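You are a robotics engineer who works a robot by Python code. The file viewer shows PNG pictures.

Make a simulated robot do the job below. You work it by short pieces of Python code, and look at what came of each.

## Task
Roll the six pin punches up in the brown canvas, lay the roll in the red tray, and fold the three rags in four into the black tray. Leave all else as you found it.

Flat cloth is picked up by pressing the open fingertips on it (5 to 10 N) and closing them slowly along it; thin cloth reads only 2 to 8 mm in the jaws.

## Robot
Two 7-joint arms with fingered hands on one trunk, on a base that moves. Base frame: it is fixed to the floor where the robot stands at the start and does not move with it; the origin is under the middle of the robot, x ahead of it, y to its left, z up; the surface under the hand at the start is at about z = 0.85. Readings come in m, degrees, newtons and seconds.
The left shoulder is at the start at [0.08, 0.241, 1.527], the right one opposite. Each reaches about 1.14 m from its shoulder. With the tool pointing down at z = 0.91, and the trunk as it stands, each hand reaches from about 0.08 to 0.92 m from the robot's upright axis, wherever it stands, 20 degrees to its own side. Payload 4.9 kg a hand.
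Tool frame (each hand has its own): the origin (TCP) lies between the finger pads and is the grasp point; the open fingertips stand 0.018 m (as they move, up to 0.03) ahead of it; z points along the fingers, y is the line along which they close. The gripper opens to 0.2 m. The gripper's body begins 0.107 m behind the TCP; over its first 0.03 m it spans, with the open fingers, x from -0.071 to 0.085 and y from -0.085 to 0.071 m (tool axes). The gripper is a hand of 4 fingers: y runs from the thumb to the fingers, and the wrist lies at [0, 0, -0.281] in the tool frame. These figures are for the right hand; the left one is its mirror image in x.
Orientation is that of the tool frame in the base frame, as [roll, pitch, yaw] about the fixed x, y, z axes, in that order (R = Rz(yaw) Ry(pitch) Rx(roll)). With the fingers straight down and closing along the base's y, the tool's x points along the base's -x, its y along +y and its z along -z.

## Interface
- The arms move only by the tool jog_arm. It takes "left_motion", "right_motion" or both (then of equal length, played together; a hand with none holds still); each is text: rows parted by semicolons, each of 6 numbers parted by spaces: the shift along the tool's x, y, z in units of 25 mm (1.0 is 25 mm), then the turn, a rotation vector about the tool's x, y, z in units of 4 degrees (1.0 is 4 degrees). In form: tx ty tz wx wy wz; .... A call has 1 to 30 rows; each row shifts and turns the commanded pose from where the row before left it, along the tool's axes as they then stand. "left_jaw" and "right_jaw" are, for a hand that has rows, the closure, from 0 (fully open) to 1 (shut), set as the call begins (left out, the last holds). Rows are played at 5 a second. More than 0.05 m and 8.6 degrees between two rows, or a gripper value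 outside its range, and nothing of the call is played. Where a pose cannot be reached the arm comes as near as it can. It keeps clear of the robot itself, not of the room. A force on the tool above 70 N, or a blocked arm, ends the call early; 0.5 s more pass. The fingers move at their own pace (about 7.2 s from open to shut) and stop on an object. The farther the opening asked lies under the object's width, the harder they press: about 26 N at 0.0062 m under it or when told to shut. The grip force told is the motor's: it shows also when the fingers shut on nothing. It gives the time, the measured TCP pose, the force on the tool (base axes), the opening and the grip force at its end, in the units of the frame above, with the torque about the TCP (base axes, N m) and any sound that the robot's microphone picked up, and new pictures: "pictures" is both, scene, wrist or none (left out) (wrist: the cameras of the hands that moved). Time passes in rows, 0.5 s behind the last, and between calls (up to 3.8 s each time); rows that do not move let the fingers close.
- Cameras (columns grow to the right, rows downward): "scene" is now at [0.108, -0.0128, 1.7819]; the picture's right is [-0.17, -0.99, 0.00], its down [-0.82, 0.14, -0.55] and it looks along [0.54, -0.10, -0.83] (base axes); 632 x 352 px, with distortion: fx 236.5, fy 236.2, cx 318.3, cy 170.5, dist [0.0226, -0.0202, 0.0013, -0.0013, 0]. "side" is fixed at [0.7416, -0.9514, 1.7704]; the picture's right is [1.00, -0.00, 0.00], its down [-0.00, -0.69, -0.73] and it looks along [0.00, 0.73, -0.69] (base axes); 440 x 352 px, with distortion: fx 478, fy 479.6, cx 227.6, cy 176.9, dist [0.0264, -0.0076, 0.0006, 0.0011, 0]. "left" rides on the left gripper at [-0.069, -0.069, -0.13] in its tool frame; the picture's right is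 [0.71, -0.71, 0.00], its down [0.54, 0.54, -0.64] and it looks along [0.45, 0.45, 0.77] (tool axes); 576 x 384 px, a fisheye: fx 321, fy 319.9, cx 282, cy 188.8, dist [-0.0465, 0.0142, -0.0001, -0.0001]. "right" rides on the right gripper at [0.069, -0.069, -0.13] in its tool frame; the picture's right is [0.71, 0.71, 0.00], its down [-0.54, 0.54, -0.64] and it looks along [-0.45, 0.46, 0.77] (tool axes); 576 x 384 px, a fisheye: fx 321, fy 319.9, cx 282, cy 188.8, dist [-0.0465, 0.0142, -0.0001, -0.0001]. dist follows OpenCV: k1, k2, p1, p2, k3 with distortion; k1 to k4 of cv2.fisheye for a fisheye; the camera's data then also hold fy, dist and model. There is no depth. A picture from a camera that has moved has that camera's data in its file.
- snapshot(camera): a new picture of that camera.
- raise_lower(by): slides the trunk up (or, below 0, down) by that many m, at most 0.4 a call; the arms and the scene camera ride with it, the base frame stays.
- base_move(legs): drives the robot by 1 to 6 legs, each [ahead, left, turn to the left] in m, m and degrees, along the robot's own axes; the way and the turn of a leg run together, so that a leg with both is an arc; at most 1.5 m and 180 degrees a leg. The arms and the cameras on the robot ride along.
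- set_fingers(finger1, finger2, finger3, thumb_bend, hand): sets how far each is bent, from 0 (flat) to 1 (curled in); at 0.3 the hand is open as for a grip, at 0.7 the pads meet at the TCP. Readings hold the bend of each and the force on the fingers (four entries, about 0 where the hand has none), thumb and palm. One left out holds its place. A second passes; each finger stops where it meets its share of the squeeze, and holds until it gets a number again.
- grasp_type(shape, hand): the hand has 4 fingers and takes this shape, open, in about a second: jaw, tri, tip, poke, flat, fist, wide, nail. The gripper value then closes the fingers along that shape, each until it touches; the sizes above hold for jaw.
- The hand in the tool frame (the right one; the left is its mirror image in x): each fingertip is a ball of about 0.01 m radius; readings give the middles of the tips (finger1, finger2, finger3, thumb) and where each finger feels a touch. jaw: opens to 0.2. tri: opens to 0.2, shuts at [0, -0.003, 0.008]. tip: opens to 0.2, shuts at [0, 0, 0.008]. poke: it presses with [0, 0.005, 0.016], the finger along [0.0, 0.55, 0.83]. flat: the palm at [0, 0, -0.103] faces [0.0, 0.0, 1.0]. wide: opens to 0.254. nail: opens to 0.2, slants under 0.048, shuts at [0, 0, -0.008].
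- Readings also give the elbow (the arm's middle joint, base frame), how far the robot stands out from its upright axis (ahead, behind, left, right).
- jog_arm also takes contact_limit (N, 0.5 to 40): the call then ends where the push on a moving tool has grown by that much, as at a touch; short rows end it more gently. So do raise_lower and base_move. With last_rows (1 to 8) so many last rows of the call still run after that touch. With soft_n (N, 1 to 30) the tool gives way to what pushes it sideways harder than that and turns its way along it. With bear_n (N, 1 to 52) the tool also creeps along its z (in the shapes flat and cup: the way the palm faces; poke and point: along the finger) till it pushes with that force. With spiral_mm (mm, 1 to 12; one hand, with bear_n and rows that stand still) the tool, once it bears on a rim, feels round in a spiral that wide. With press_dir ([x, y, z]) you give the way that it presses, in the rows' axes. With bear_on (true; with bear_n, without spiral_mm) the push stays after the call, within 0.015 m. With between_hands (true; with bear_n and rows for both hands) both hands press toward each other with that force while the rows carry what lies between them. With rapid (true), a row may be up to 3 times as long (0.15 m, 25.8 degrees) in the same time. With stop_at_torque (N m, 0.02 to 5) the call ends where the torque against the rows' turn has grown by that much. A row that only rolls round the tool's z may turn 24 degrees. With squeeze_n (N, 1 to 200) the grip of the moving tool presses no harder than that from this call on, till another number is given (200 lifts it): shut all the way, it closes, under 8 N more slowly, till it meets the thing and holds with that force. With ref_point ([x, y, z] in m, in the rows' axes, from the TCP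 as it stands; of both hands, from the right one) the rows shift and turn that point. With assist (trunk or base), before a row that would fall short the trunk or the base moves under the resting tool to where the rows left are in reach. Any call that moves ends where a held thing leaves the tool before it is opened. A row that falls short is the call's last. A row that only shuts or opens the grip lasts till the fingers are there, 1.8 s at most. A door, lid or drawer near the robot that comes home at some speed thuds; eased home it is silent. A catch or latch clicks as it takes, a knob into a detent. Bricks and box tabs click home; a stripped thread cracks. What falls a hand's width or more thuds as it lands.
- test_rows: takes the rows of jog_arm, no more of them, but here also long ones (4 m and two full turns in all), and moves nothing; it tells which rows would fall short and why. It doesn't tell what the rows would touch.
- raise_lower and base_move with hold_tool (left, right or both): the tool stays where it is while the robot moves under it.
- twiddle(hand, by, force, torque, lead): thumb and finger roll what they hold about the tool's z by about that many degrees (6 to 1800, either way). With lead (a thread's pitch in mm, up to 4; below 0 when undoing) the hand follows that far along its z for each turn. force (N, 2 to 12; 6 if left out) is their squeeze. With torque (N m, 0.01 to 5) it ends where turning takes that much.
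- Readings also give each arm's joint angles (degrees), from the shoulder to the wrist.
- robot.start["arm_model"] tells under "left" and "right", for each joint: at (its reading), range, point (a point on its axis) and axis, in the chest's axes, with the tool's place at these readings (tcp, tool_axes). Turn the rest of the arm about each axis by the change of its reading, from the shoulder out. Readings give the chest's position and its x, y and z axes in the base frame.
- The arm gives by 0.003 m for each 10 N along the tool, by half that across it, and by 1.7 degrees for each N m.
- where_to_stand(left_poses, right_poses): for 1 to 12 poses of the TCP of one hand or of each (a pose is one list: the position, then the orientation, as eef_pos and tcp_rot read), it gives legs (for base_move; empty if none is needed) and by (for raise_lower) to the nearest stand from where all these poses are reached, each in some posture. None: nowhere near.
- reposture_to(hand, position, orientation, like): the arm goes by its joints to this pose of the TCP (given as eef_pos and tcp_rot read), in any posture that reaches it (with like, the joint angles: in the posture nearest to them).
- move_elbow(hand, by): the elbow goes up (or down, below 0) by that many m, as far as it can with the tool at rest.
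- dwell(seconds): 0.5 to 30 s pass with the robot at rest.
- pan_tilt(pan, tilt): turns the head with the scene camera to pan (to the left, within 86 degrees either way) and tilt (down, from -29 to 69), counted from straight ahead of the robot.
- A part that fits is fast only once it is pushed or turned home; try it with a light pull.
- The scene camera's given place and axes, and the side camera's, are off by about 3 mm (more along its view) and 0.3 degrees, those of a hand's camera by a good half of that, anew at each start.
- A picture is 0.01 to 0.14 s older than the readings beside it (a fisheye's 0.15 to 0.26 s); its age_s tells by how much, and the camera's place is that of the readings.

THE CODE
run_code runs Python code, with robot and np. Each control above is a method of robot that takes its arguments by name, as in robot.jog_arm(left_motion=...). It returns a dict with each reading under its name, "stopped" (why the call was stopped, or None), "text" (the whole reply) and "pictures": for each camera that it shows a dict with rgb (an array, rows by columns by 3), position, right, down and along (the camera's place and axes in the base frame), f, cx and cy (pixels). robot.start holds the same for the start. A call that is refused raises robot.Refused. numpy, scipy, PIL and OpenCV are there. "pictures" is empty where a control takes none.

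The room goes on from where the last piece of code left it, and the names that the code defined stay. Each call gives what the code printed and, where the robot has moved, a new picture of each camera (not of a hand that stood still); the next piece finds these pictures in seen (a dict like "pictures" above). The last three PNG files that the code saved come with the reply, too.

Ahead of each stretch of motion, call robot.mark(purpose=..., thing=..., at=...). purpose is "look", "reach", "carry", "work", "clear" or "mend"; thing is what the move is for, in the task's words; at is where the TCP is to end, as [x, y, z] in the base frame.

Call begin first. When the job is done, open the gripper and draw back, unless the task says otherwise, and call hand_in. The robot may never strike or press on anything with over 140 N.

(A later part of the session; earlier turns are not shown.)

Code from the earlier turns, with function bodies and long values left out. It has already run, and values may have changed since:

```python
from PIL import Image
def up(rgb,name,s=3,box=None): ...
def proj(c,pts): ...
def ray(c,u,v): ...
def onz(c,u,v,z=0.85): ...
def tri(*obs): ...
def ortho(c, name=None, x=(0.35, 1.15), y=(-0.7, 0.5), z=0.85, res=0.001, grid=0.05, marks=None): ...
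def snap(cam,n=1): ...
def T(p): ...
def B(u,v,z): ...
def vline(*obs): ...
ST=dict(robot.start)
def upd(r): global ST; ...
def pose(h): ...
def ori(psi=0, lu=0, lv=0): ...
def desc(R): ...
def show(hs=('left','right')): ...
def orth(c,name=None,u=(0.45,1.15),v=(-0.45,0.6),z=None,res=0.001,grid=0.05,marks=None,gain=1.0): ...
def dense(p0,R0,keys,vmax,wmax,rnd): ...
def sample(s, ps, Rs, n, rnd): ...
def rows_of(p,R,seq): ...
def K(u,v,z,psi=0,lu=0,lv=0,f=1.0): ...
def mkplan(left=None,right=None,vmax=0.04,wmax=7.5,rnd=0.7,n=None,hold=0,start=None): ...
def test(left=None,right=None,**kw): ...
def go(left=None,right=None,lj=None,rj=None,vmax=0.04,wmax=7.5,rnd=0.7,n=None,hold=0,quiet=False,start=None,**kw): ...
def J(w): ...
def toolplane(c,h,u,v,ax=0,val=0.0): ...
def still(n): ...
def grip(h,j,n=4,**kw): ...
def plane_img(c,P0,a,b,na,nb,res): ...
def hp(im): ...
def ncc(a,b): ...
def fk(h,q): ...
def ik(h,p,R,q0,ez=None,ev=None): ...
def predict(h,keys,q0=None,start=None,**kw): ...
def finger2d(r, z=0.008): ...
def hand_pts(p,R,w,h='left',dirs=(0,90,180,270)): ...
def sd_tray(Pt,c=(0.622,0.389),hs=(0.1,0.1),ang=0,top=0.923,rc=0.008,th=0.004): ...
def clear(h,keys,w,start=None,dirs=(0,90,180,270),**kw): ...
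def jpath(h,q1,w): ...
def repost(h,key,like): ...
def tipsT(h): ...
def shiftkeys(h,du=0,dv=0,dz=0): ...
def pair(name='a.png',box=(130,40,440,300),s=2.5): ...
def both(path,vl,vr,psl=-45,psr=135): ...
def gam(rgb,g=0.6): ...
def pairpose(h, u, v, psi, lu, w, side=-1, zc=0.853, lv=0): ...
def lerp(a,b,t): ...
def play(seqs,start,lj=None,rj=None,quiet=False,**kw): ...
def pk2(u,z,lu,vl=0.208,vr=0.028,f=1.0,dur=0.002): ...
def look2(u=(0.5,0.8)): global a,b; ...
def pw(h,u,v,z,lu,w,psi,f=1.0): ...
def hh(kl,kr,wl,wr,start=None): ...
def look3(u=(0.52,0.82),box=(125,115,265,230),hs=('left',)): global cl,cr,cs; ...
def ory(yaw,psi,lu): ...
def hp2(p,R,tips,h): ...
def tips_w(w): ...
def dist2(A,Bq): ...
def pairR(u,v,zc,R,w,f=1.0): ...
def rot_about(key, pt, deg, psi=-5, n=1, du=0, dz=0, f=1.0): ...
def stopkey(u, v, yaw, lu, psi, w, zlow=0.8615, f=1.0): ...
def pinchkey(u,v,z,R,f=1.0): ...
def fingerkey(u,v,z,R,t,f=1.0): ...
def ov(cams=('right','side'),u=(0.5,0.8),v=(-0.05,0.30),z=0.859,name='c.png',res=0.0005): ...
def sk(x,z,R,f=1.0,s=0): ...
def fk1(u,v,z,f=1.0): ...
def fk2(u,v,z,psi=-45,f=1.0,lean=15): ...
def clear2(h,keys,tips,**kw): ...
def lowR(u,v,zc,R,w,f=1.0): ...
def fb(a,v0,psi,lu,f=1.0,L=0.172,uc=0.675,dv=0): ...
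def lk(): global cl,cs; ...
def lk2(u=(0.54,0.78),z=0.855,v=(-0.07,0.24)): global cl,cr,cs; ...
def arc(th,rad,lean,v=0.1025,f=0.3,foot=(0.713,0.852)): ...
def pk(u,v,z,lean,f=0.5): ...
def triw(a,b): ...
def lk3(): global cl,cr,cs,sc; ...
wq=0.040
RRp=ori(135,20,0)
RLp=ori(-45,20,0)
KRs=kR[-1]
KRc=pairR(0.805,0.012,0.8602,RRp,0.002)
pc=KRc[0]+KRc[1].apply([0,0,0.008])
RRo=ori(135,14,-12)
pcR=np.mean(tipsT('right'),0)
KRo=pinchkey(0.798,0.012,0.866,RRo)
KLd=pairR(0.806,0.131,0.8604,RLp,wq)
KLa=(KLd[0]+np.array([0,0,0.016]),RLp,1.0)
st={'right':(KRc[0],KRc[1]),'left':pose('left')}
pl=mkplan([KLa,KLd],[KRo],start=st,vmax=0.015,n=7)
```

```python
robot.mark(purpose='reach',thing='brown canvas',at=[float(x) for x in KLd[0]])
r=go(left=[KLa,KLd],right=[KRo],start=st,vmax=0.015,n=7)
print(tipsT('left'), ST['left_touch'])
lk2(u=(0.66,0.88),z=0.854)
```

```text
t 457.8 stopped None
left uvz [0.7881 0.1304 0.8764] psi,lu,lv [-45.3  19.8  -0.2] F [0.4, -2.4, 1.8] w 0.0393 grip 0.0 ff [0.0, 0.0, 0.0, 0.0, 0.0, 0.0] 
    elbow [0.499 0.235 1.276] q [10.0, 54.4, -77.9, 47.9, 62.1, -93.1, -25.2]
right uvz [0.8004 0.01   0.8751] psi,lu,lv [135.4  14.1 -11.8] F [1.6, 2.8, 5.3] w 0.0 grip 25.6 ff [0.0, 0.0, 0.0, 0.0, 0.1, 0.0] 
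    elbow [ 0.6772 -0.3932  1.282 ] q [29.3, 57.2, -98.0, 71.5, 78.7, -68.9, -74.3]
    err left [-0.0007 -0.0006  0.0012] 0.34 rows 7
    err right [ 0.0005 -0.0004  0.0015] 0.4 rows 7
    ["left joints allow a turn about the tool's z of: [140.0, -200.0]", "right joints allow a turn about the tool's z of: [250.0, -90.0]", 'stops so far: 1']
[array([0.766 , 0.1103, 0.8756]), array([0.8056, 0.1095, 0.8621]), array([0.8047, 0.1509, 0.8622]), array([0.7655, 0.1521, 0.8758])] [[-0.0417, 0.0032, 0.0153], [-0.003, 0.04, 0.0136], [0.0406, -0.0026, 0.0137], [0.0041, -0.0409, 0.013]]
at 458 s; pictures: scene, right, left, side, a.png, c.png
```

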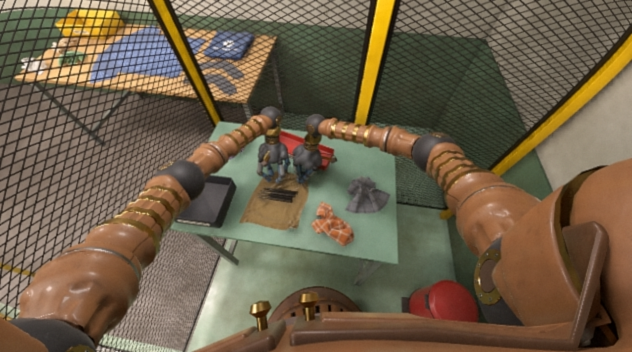

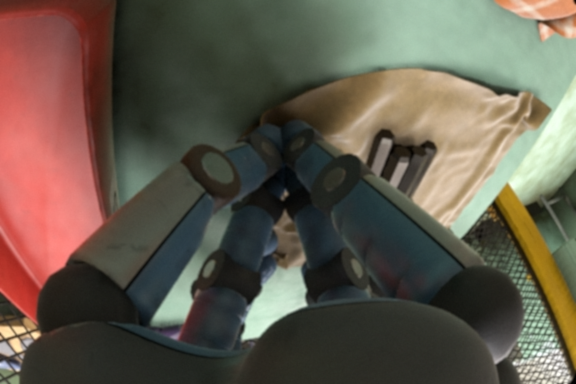

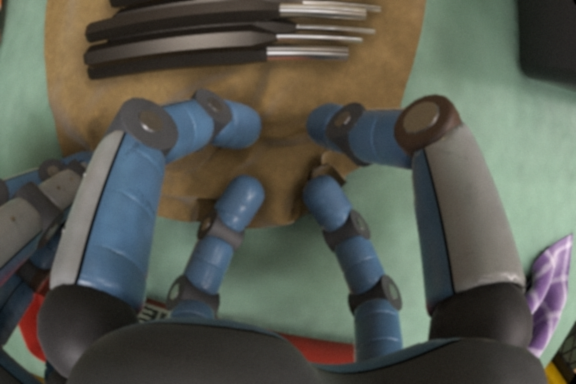

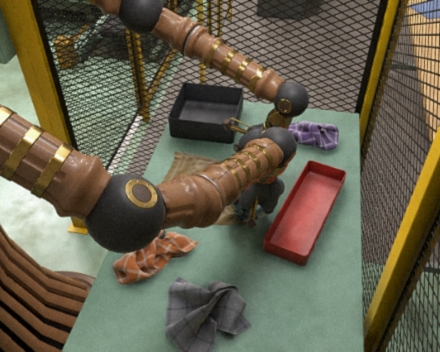

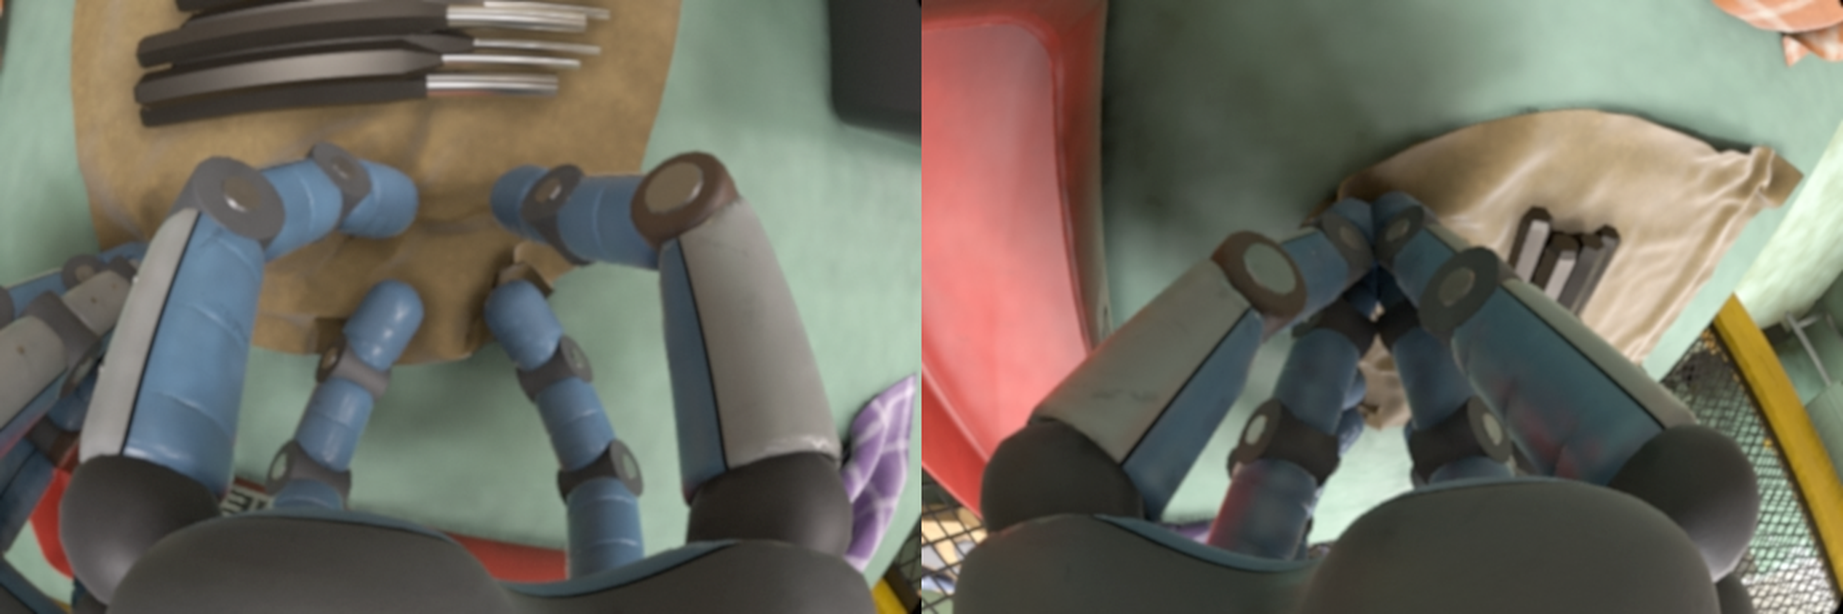

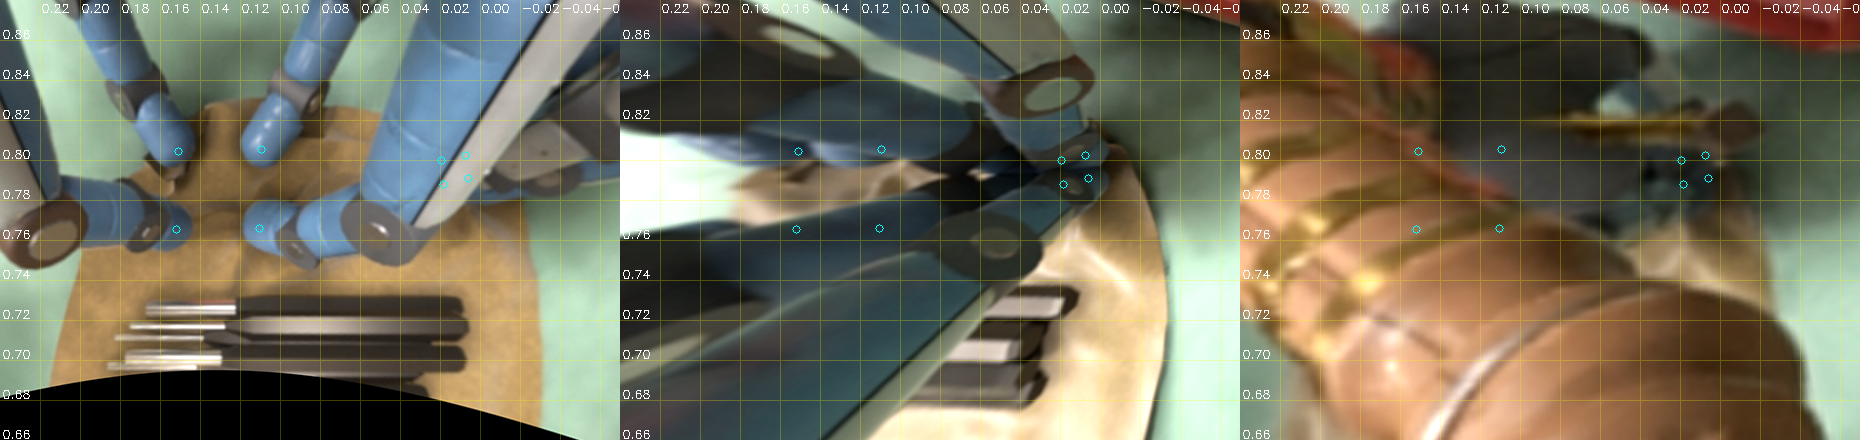

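```python
K1=pairR(0.806,0.131,0.8594,RLp,0.036);KLc=pairR(0.806,0.131,0.8610,RLp,0.002)
r=go(left=[K1,KLc],lj=1.0,n=8,hold=3,rnd=0.3,start={'left':(KLd[0],KLd[1])})
print(tipsT('left'))
lk2(u=(0.66,0.88),z=0.854)
```

```text
t 460.1 stopped None
left uvz [0.8017 0.1303 0.8748] psi,lu,lv [-45.3  19.9  -0.1] F [-1.1, -1.8, 10.4] w 0.0 grip 26.1 ff [0.0, 0.1, 0.0, 0.0, 0.0, 0.0] 
    elbow [0.5128 0.2152 1.285 ] q [6.4, 55.7, -76.5, 41.5, 62.9, -91.7, -28.0]
    err left [ 0.0003 -0.0007  0.0036] 0.29 rows 11
    ["left joints allow a turn about the tool's z of: [140.0, -210.0]", 'stops so far: 1']
[array([0.7896, 0.1231, 0.8653]), array([0.8017, 0.1248, 0.8633]), array([0.8041, 0.1381, 0.8622]), array([0.7928, 0.1358, 0.8653])]
at 460 s; pictures: scene, left, side, a.png, c.png
```

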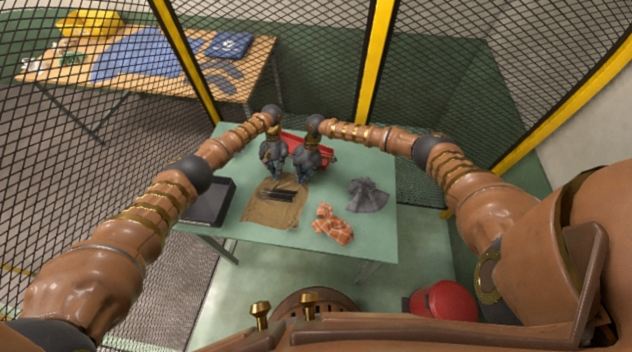

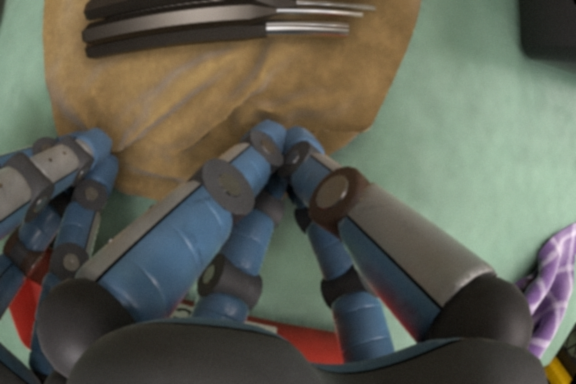

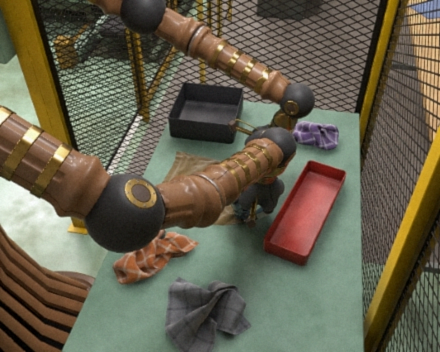

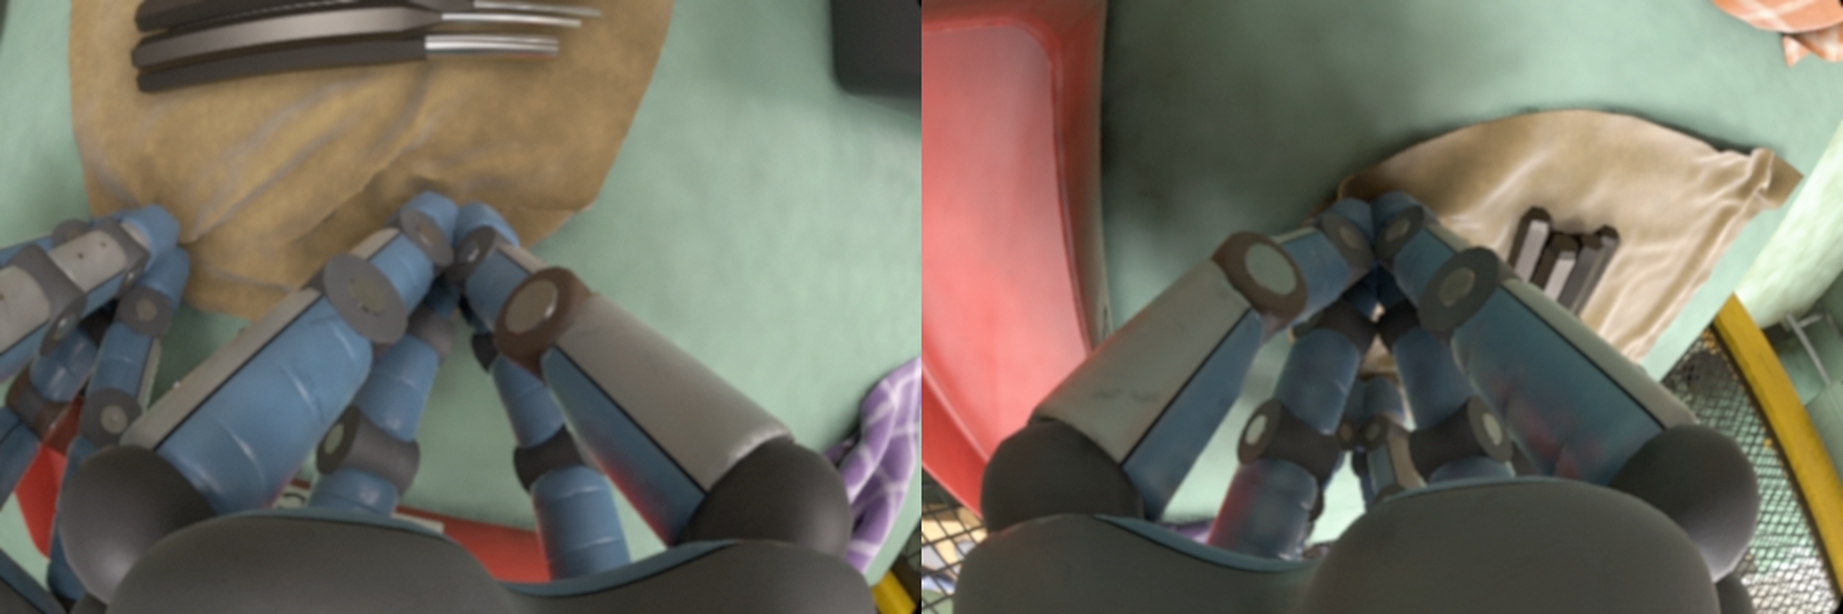

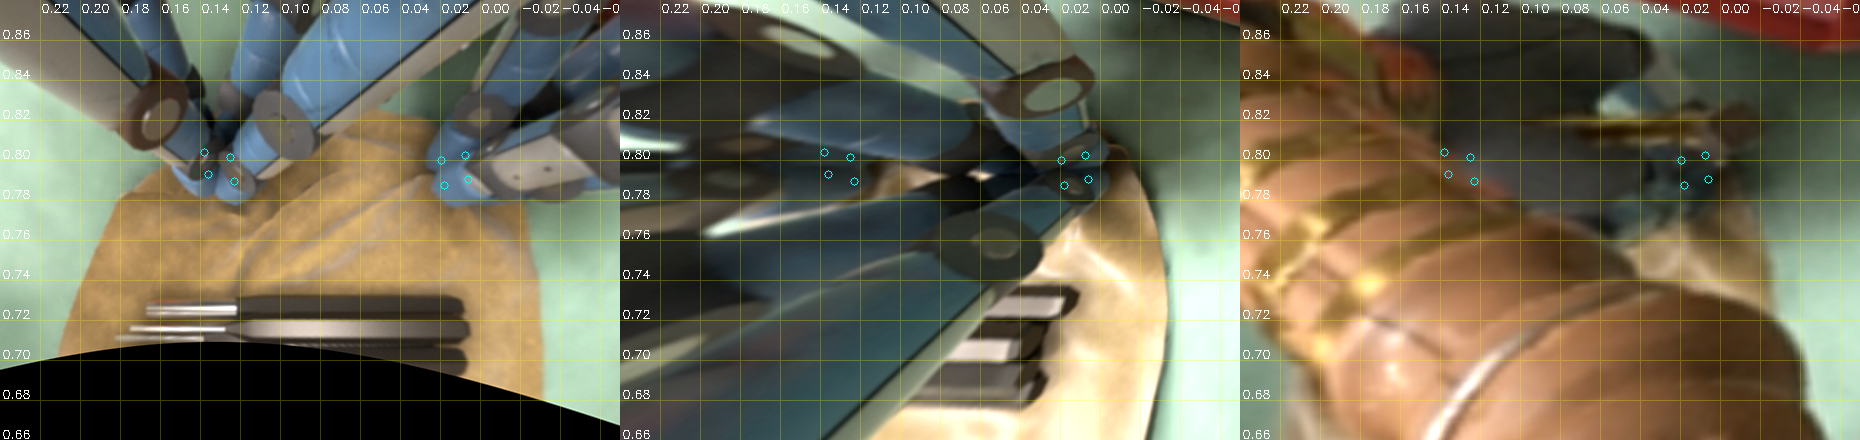

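```python
path=[(0.792,0.888,10),(0.763,0.913,-8),(0.727,0.919,-25),(0.697,0.906,-42),(0.680,0.891,-52)]
vl=[0.132,0.134,0.136,0.137,0.138]
kl=[pinchkey(u,v,z,ori(-45,l,4)) for (u,z,l),v in zip(path,vl)]
kr=[pinchkey(u,0.011,z,ori(135,l,-10)) for (u,z,l) in path]
st={'left':(KLc[0],KLc[1]),'right':(KRo[0],KRo[1])}
hh(kl,kr,0.002,0.002,start=st)
clear('left',kl,0.002);clear('right',kr,0.002)
predict('left',kl);predict('right',kr)
test(left=kl,right=kr)
```

```text
hand-hand mm [24. 27. 28. 28. 28. 28. 28. 27. 27. 26. 26. 26.]
left clearance mm black,red,table,lfence,bfence [ 86.4  46.1   8.3 357.8 232.8] at rows [11  0  0 11  0]
right clearance mm black,red,table,lfence,bfence [229.1  21.6  12.5 505.1 248.1] at rows [10  0  0 10  0]
left pred elbow v range 0.231 0.3567 end [0.0875 0.333  1.1533] q [  94.   37. -137.  112.   -7.  -38.    0.] maxerr 0.0
right pred elbow v range -0.444 -0.3875 end [ 0.615  -0.3875  1.2068] q [  29.   47. -129.  105.  -13.  -94.  -11.] maxerr 0.0
12 rows: every row is in reach
left fingertips at the last pose, as now bent (base frame): [[0.689, 0.007, 0.879], [0.697, 0.007, 0.889], [0.7, 0.02, 0.891], [0.693, 0.019, 0.881]]
right fingertips at the last pose, as now bent (base frame): [[0.67, -0.116, 0.88], [0.67, -0.102, 0.88], [0.677, -0.103, 0.891], [0.676, -0.116, 0.891]]
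at 460 s; pictures: scene, side
```

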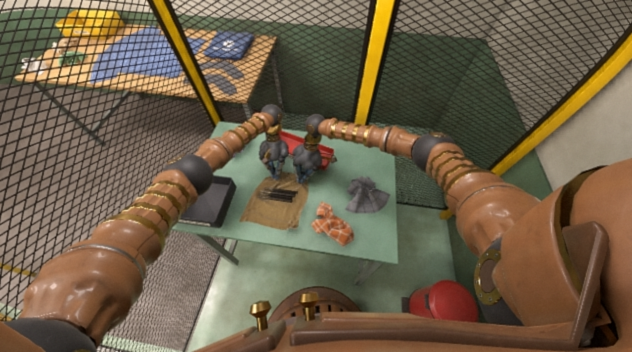

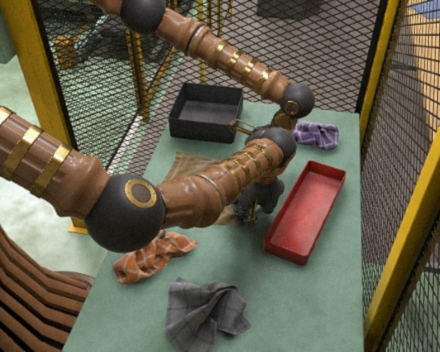

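```python
robot.mark(purpose='work',thing='brown canvas',at=[float(x) for x in kl[-1][0]])
r=go(left=kl[:3],right=kr[:3],start=st,vmax=0.016,wmax=5)
lk3()
```

```text
t 463.7 stopped None
left uvz [0.7223 0.1369 0.9264] psi,lu,lv [-45.2 -24.9   4.1] F [0.0, -1.7, 0.2] w 0.0 grip 2.9 ff [0.0, 0.0, 0.1, 0.0, 0.0, 0.0] 
    elbow [0.2365 0.354  1.169 ] q [62.9, 37.9, -104.7, 109.1, 26.5, -73.1, -12.0]
right uvz [0.723  0.009  0.9265] psi,lu,lv [135.3 -24.8 -10.4] F [-1.0, -0.4, 0.4] w 0.0 grip 3.0 ff [0.0, 0.0, 0.0, 0.0, 0.0, 0.0] 
    elbow [ 0.6664 -0.4399  1.276 ] q [36.1, 57.9, -116.7, 110.4, 22.7, -77.2, -25.9]
    err left [-0.0014  0.0004  0.0002] 0.2 rows 11
    err right [-0.0006 -0.0006  0.0004] 0.47 rows 11
    ["left joints allow a turn about the tool's z of: [240.0, -220.0]", "right joints allow a turn about the tool's z of: [260.0, -190.0]", 'stops so far: 1']
at 464 s; pictures: scene, right, left, side, a.png, b.png, c.png
```

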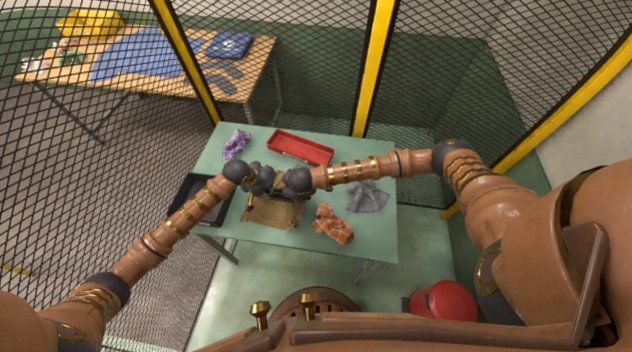

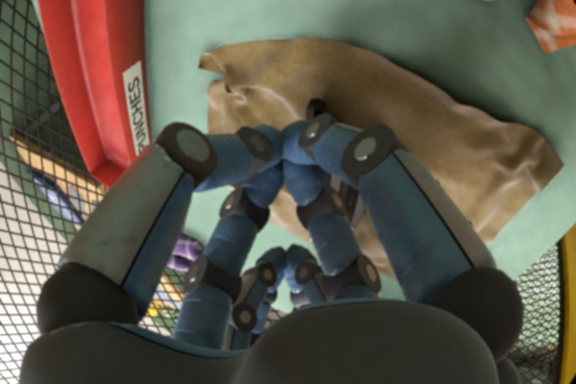

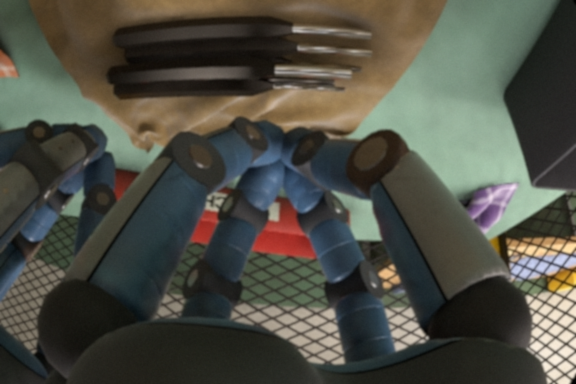

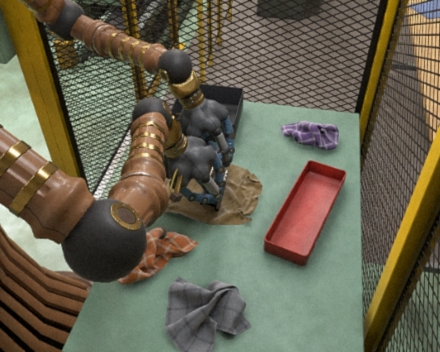

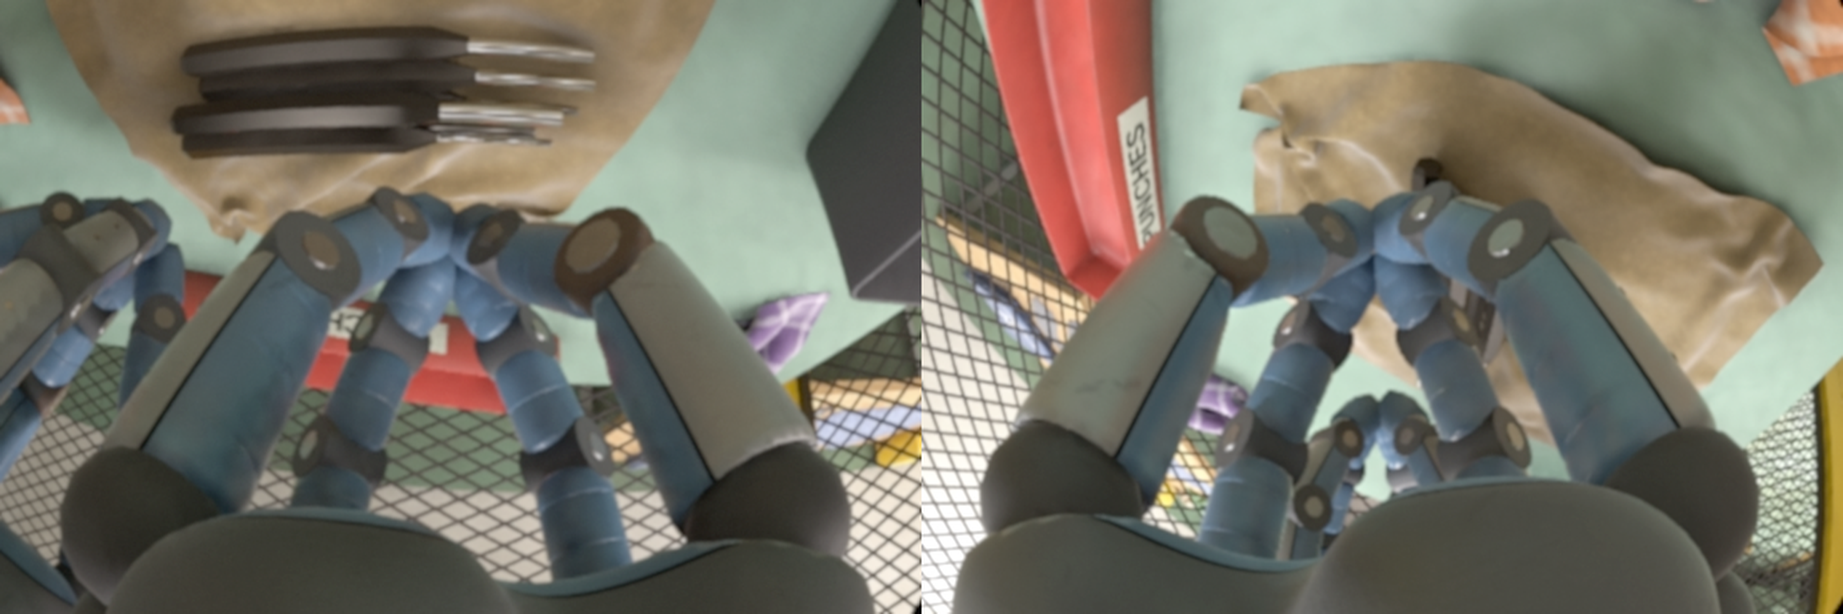

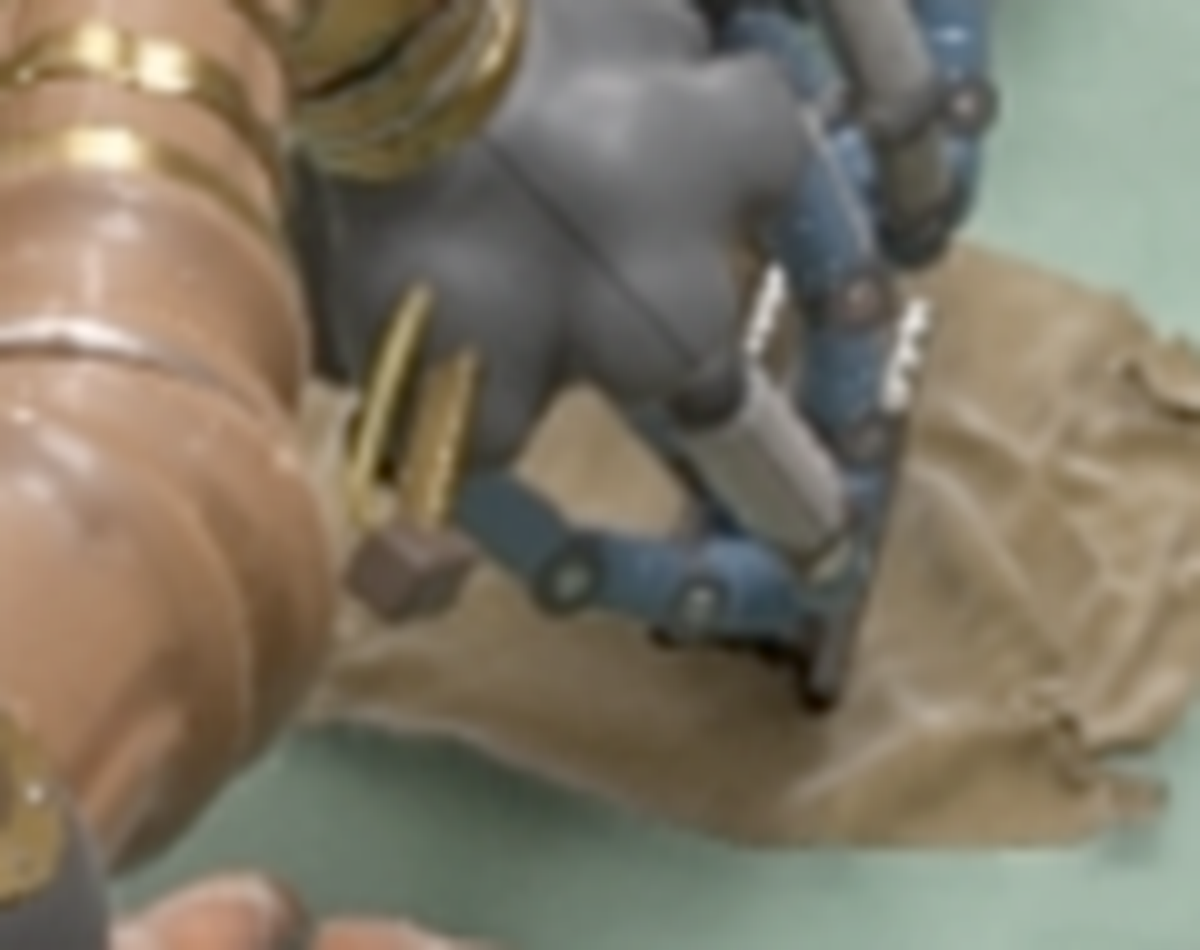

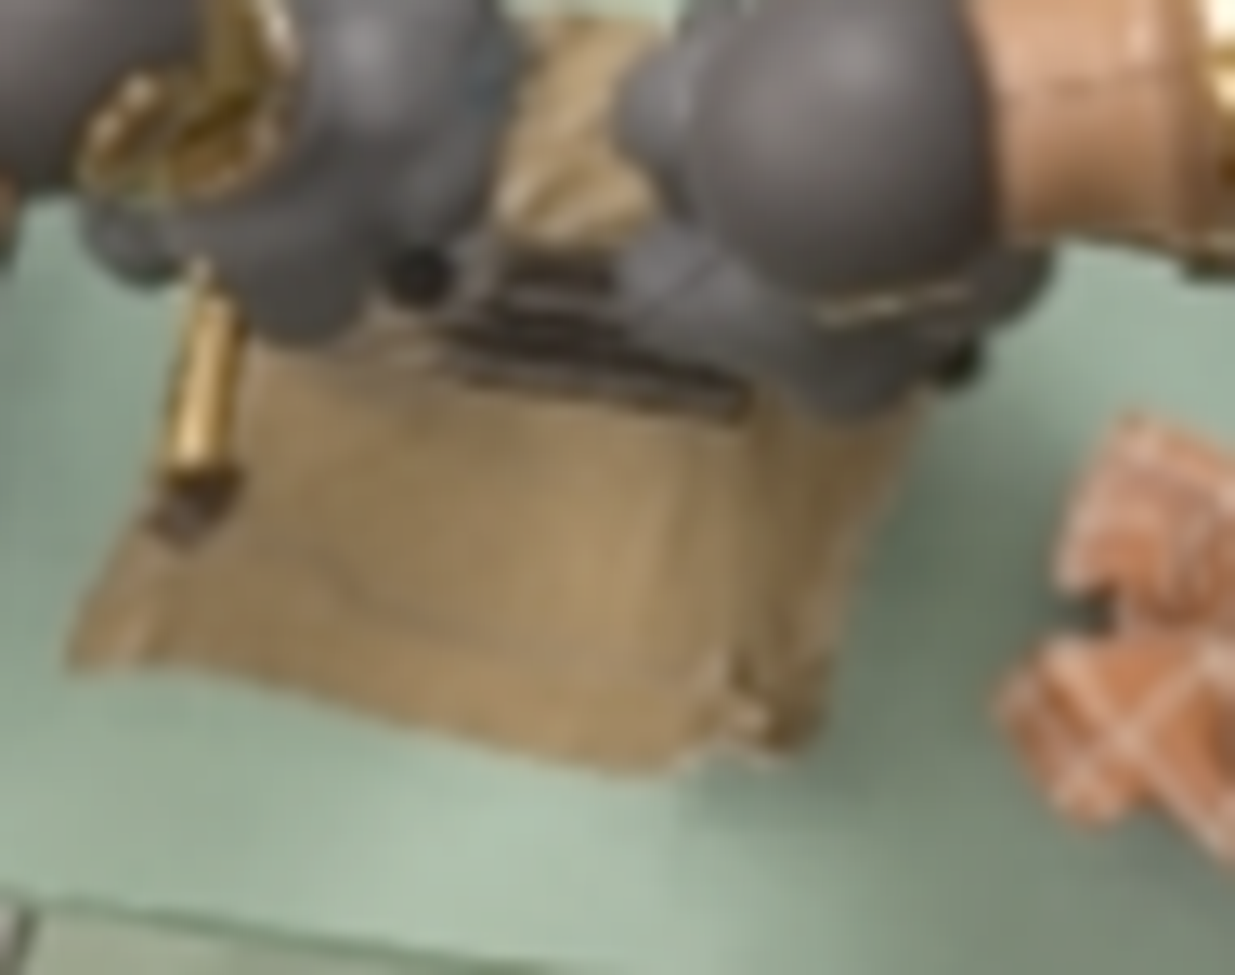

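```python
cs=snap('side',6);cr=snap('right',4);cl=snap('left',4);cc=snap('scene',6)
Image.fromarray(np.hstack([orth(c,None,u=(0.68,0.88),v=(-0.07,0.24),z=0.854,res=0.0005,gain=1.3,grid=0.02) for c in (cl,cr,cs)])).save('c.png')
```

```text
at 464 s; pictures: c.png
```

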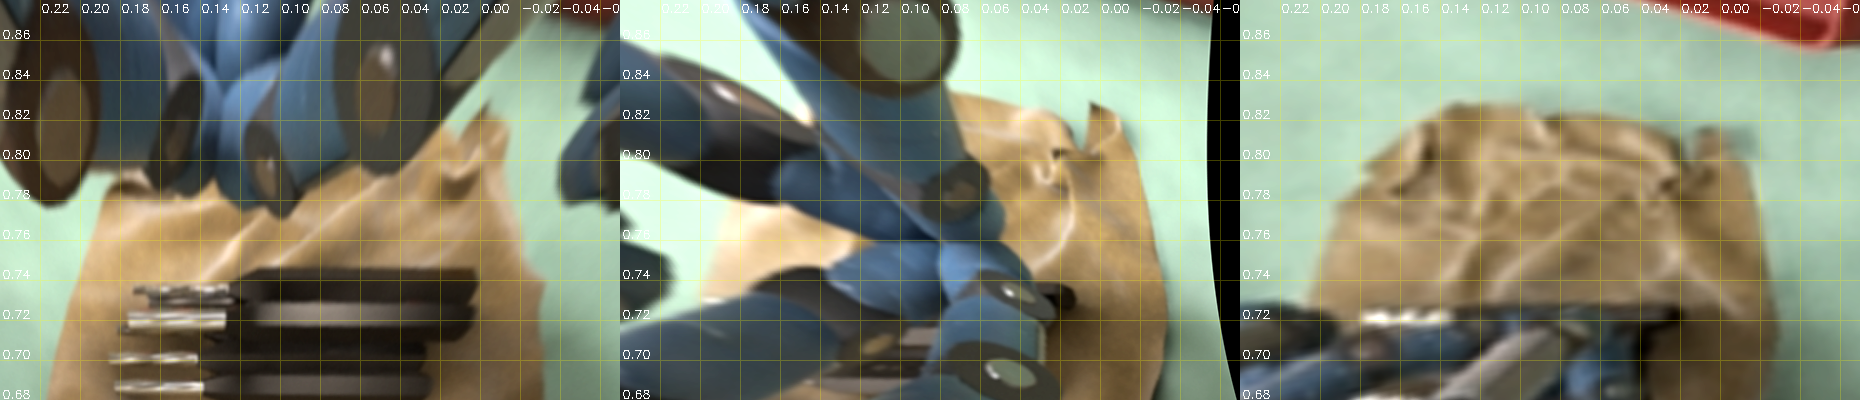

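```python
w4=0.038
kr=[K(0.765,0.018,0.915,135,-8,-4),K(0.794,0.023,0.892,135,0,0),K(0.794,0.023,0.8678,135,0,0,0.5)]
kl=[K(0.755,0.155,0.925,-45,-10,8),K(0.785,0.165,0.905,-45,0,8)]
hh(kl,kr,w4,w4)
clear('left',kl,w4);clear('right',kr,w4);predict('left',kl);predict('right',kr)
st2={'left':kl[-1][:2],'right':kr[-1][:2]}
kr2=[pinchkey(0.794,0.023,0.869,ori(135,0,-20))]
kl2=[K(0.790,0.136,0.89,-45,0,0),K(0.790,0.136,0.8678,-45,0,0,0.5)]
hh(kl2,kr2,w4,0.003,start=st2)
clear('right',kr2,0.003,start=st2)
print(J(w4))
```

```text
hand-hand mm [16. 18. 22. 27. 29. 31. 33.]
left clearance mm black,red,table,lfence,bfence [ 62.9  88.2  32.7 322.3 283.6] at rows [5 5 5 5 5]
right clearance mm black,red,table,lfence,bfence [206.8  27.9  -1.7 480.6 274.6] at rows [6 6 6 6 6]
left pred elbow v range 0.3397 0.3607 end [0.3969 0.3397 1.2389] q [ 34.  49. -83.  76.  56. -83. -22.] maxerr 0.0
right pred elbow v range -0.435 -0.3512 end [ 0.6817 -0.3512  1.2883] q [  23.   58. -101.   76.   61.  -73.  -56.] maxerr 0.0
hand-hand mm [30. 19. 12. 17. 20.]
right clearance mm black,red,table,lfence,bfence [216.6  27.8  -1.  487.4 276.1] at rows [0 4 0 0 1]
0.81
at 464 s; pictures: none, as the robot has not moved
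```

```python
robot.mark(purpose='mend',thing='brown canvas',at=[float(x) for x in kr[-1][0]])
r=go(left=kl,right=kr,lj=J(w4),rj=J(w4),vmax=0.02,wmax=5,n=10)
print(tipsT('right'))
lk2(u=(0.68,0.88),z=0.854)
```

```text
t 466.1 stopped None
left uvz [0.785  0.1653 0.9053] psi,lu,lv [-44.9   0.1   8.3] F [-0.5, -0.7, -0.1] w 0.0383 grip 0.1 ff [0.1, 0.1, 0.1, 0.0, 0.0, 0.0] 
    elbow [0.3916 0.3395 1.234 ] q [34.7, 48.1, -82.7, 78.0, 55.1, -83.9, -21.9]
right uvz [0.7947 0.0224 0.8695] psi,lu,lv [ 1.349e+02 -3.000e-01  1.000e-01] F [-0.6, 1.5, 8.2] w 0.0389 grip 0.1 ff [0.0, 0.0, 0.1, 0.0, 0.0, 0.1] 
    elbow [ 0.6867 -0.356   1.293 ] q [23.4, 59.4, -102.6, 77.8, 60.8, -73.0, -54.5]
    err left [-0.      0.0003  0.0003] 0.3 rows 10
    err right [ 0.0007 -0.0006  0.0017] 0.33 rows 10
    ["left joints allow a turn about the tool's z of: [160.0, -210.0]", "right joints allow a turn about the tool's z of: [250.0, -120.0]", 'stops so far: 1']
[array([0.775 , 0.0025, 0.861 ]), array([0.7752, 0.0431, 0.8618]), array([0.8156, 0.0427, 0.8614]), array([0.8155, 0.0022, 0.8613])]
at 466 s; pictures: scene, right, left, side, a.png, c.png
```

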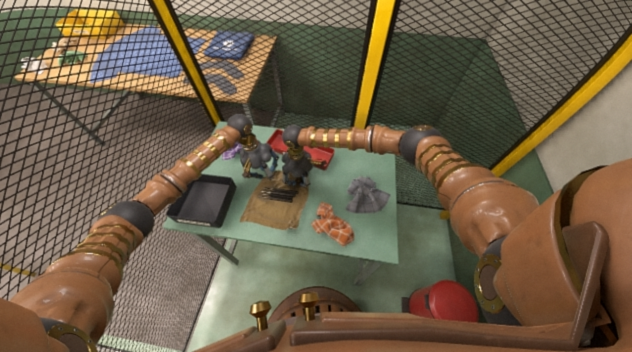

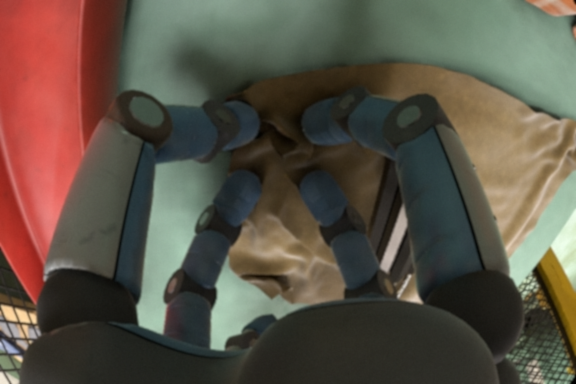

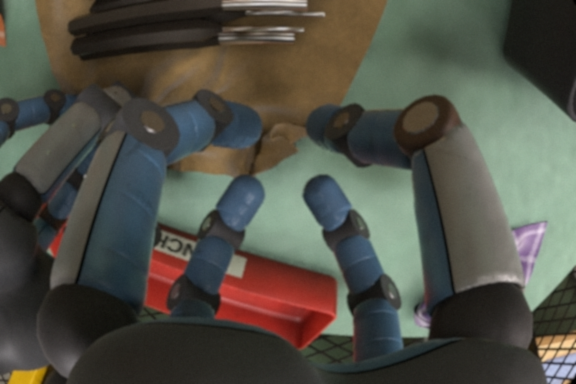

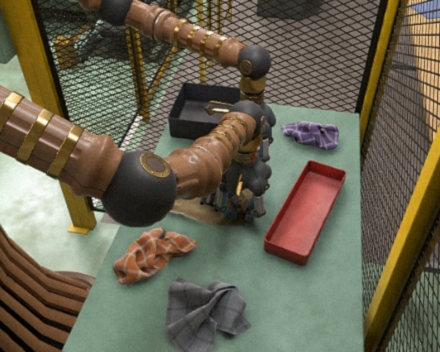

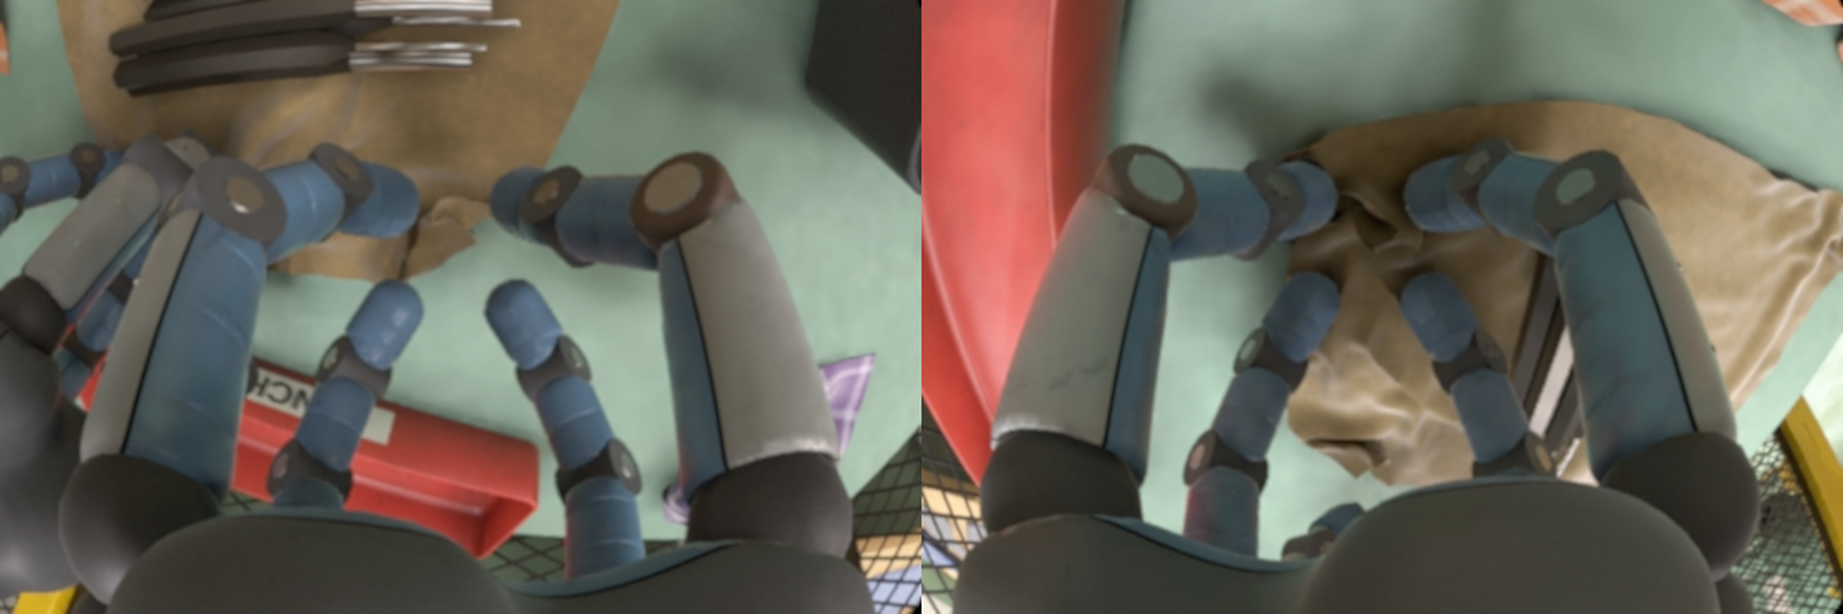

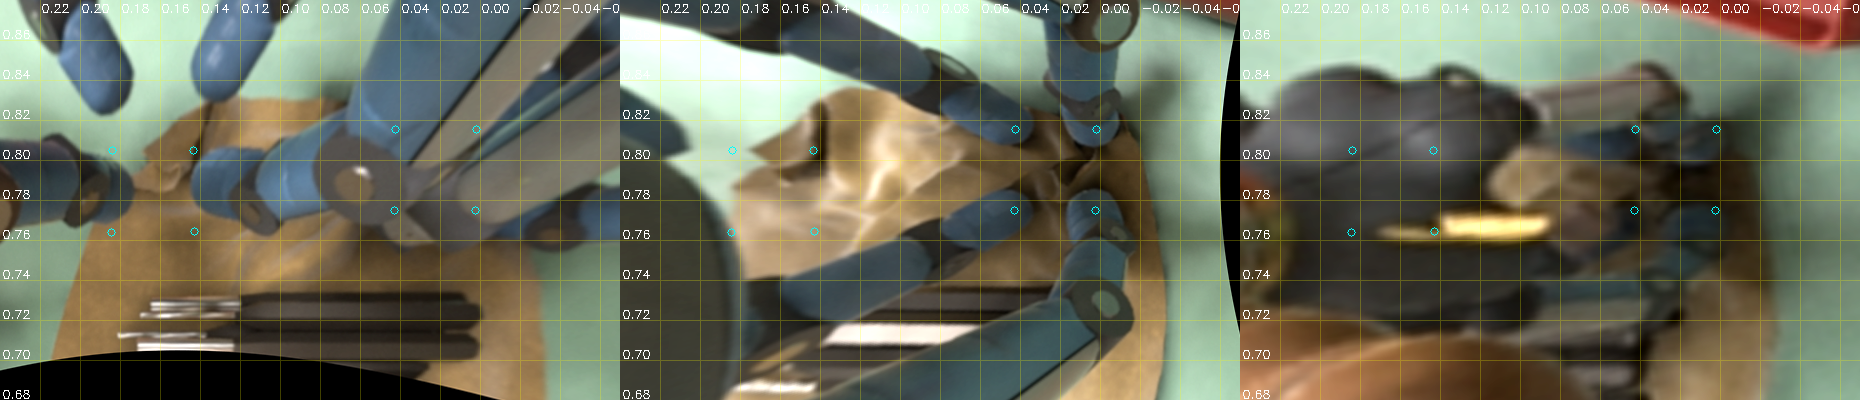

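```python
r=grip('right',1.0,6,bear_n=6)
kl2=[K(0.790,0.138,0.89,-45,0,0),K(0.790,0.136,0.8678,-45,0,0,0.5)]
kr2=[pinchkey(0.792,0.023,0.871,ori(135,0,-20))]
hh(kl2,kr2,w4,0.003)
lk2(u=(0.68,0.88),z=0.854)
```

```text
t 469.3 stopped None
right uvz [0.7948 0.0229 0.8718] psi,lu,lv [ 1.349e+02 -2.000e-01  1.000e-01] F [-1.0, -0.1, 6.3] w 0.0 grip 26.3 ff [0.0, 0.0, 0.0, 0.1, 0.0, 0.1] 
    elbow [ 0.6869 -0.3569  1.293 ] q [23.4, 59.4, -102.4, 77.9, 60.9, -73.2, -54.6]
   tips [[0.0107, 0.0007, 0.0097], [-0.0006, 0.0153, 0.0092], [-0.0091, -0.0005, 0.0093], [0.0001, -0.0119, 0.0089]]
hand-hand mm [31. 20. 13. 18. 21.]
at 469 s; pictures: scene, right, side, a.png, c.png
```

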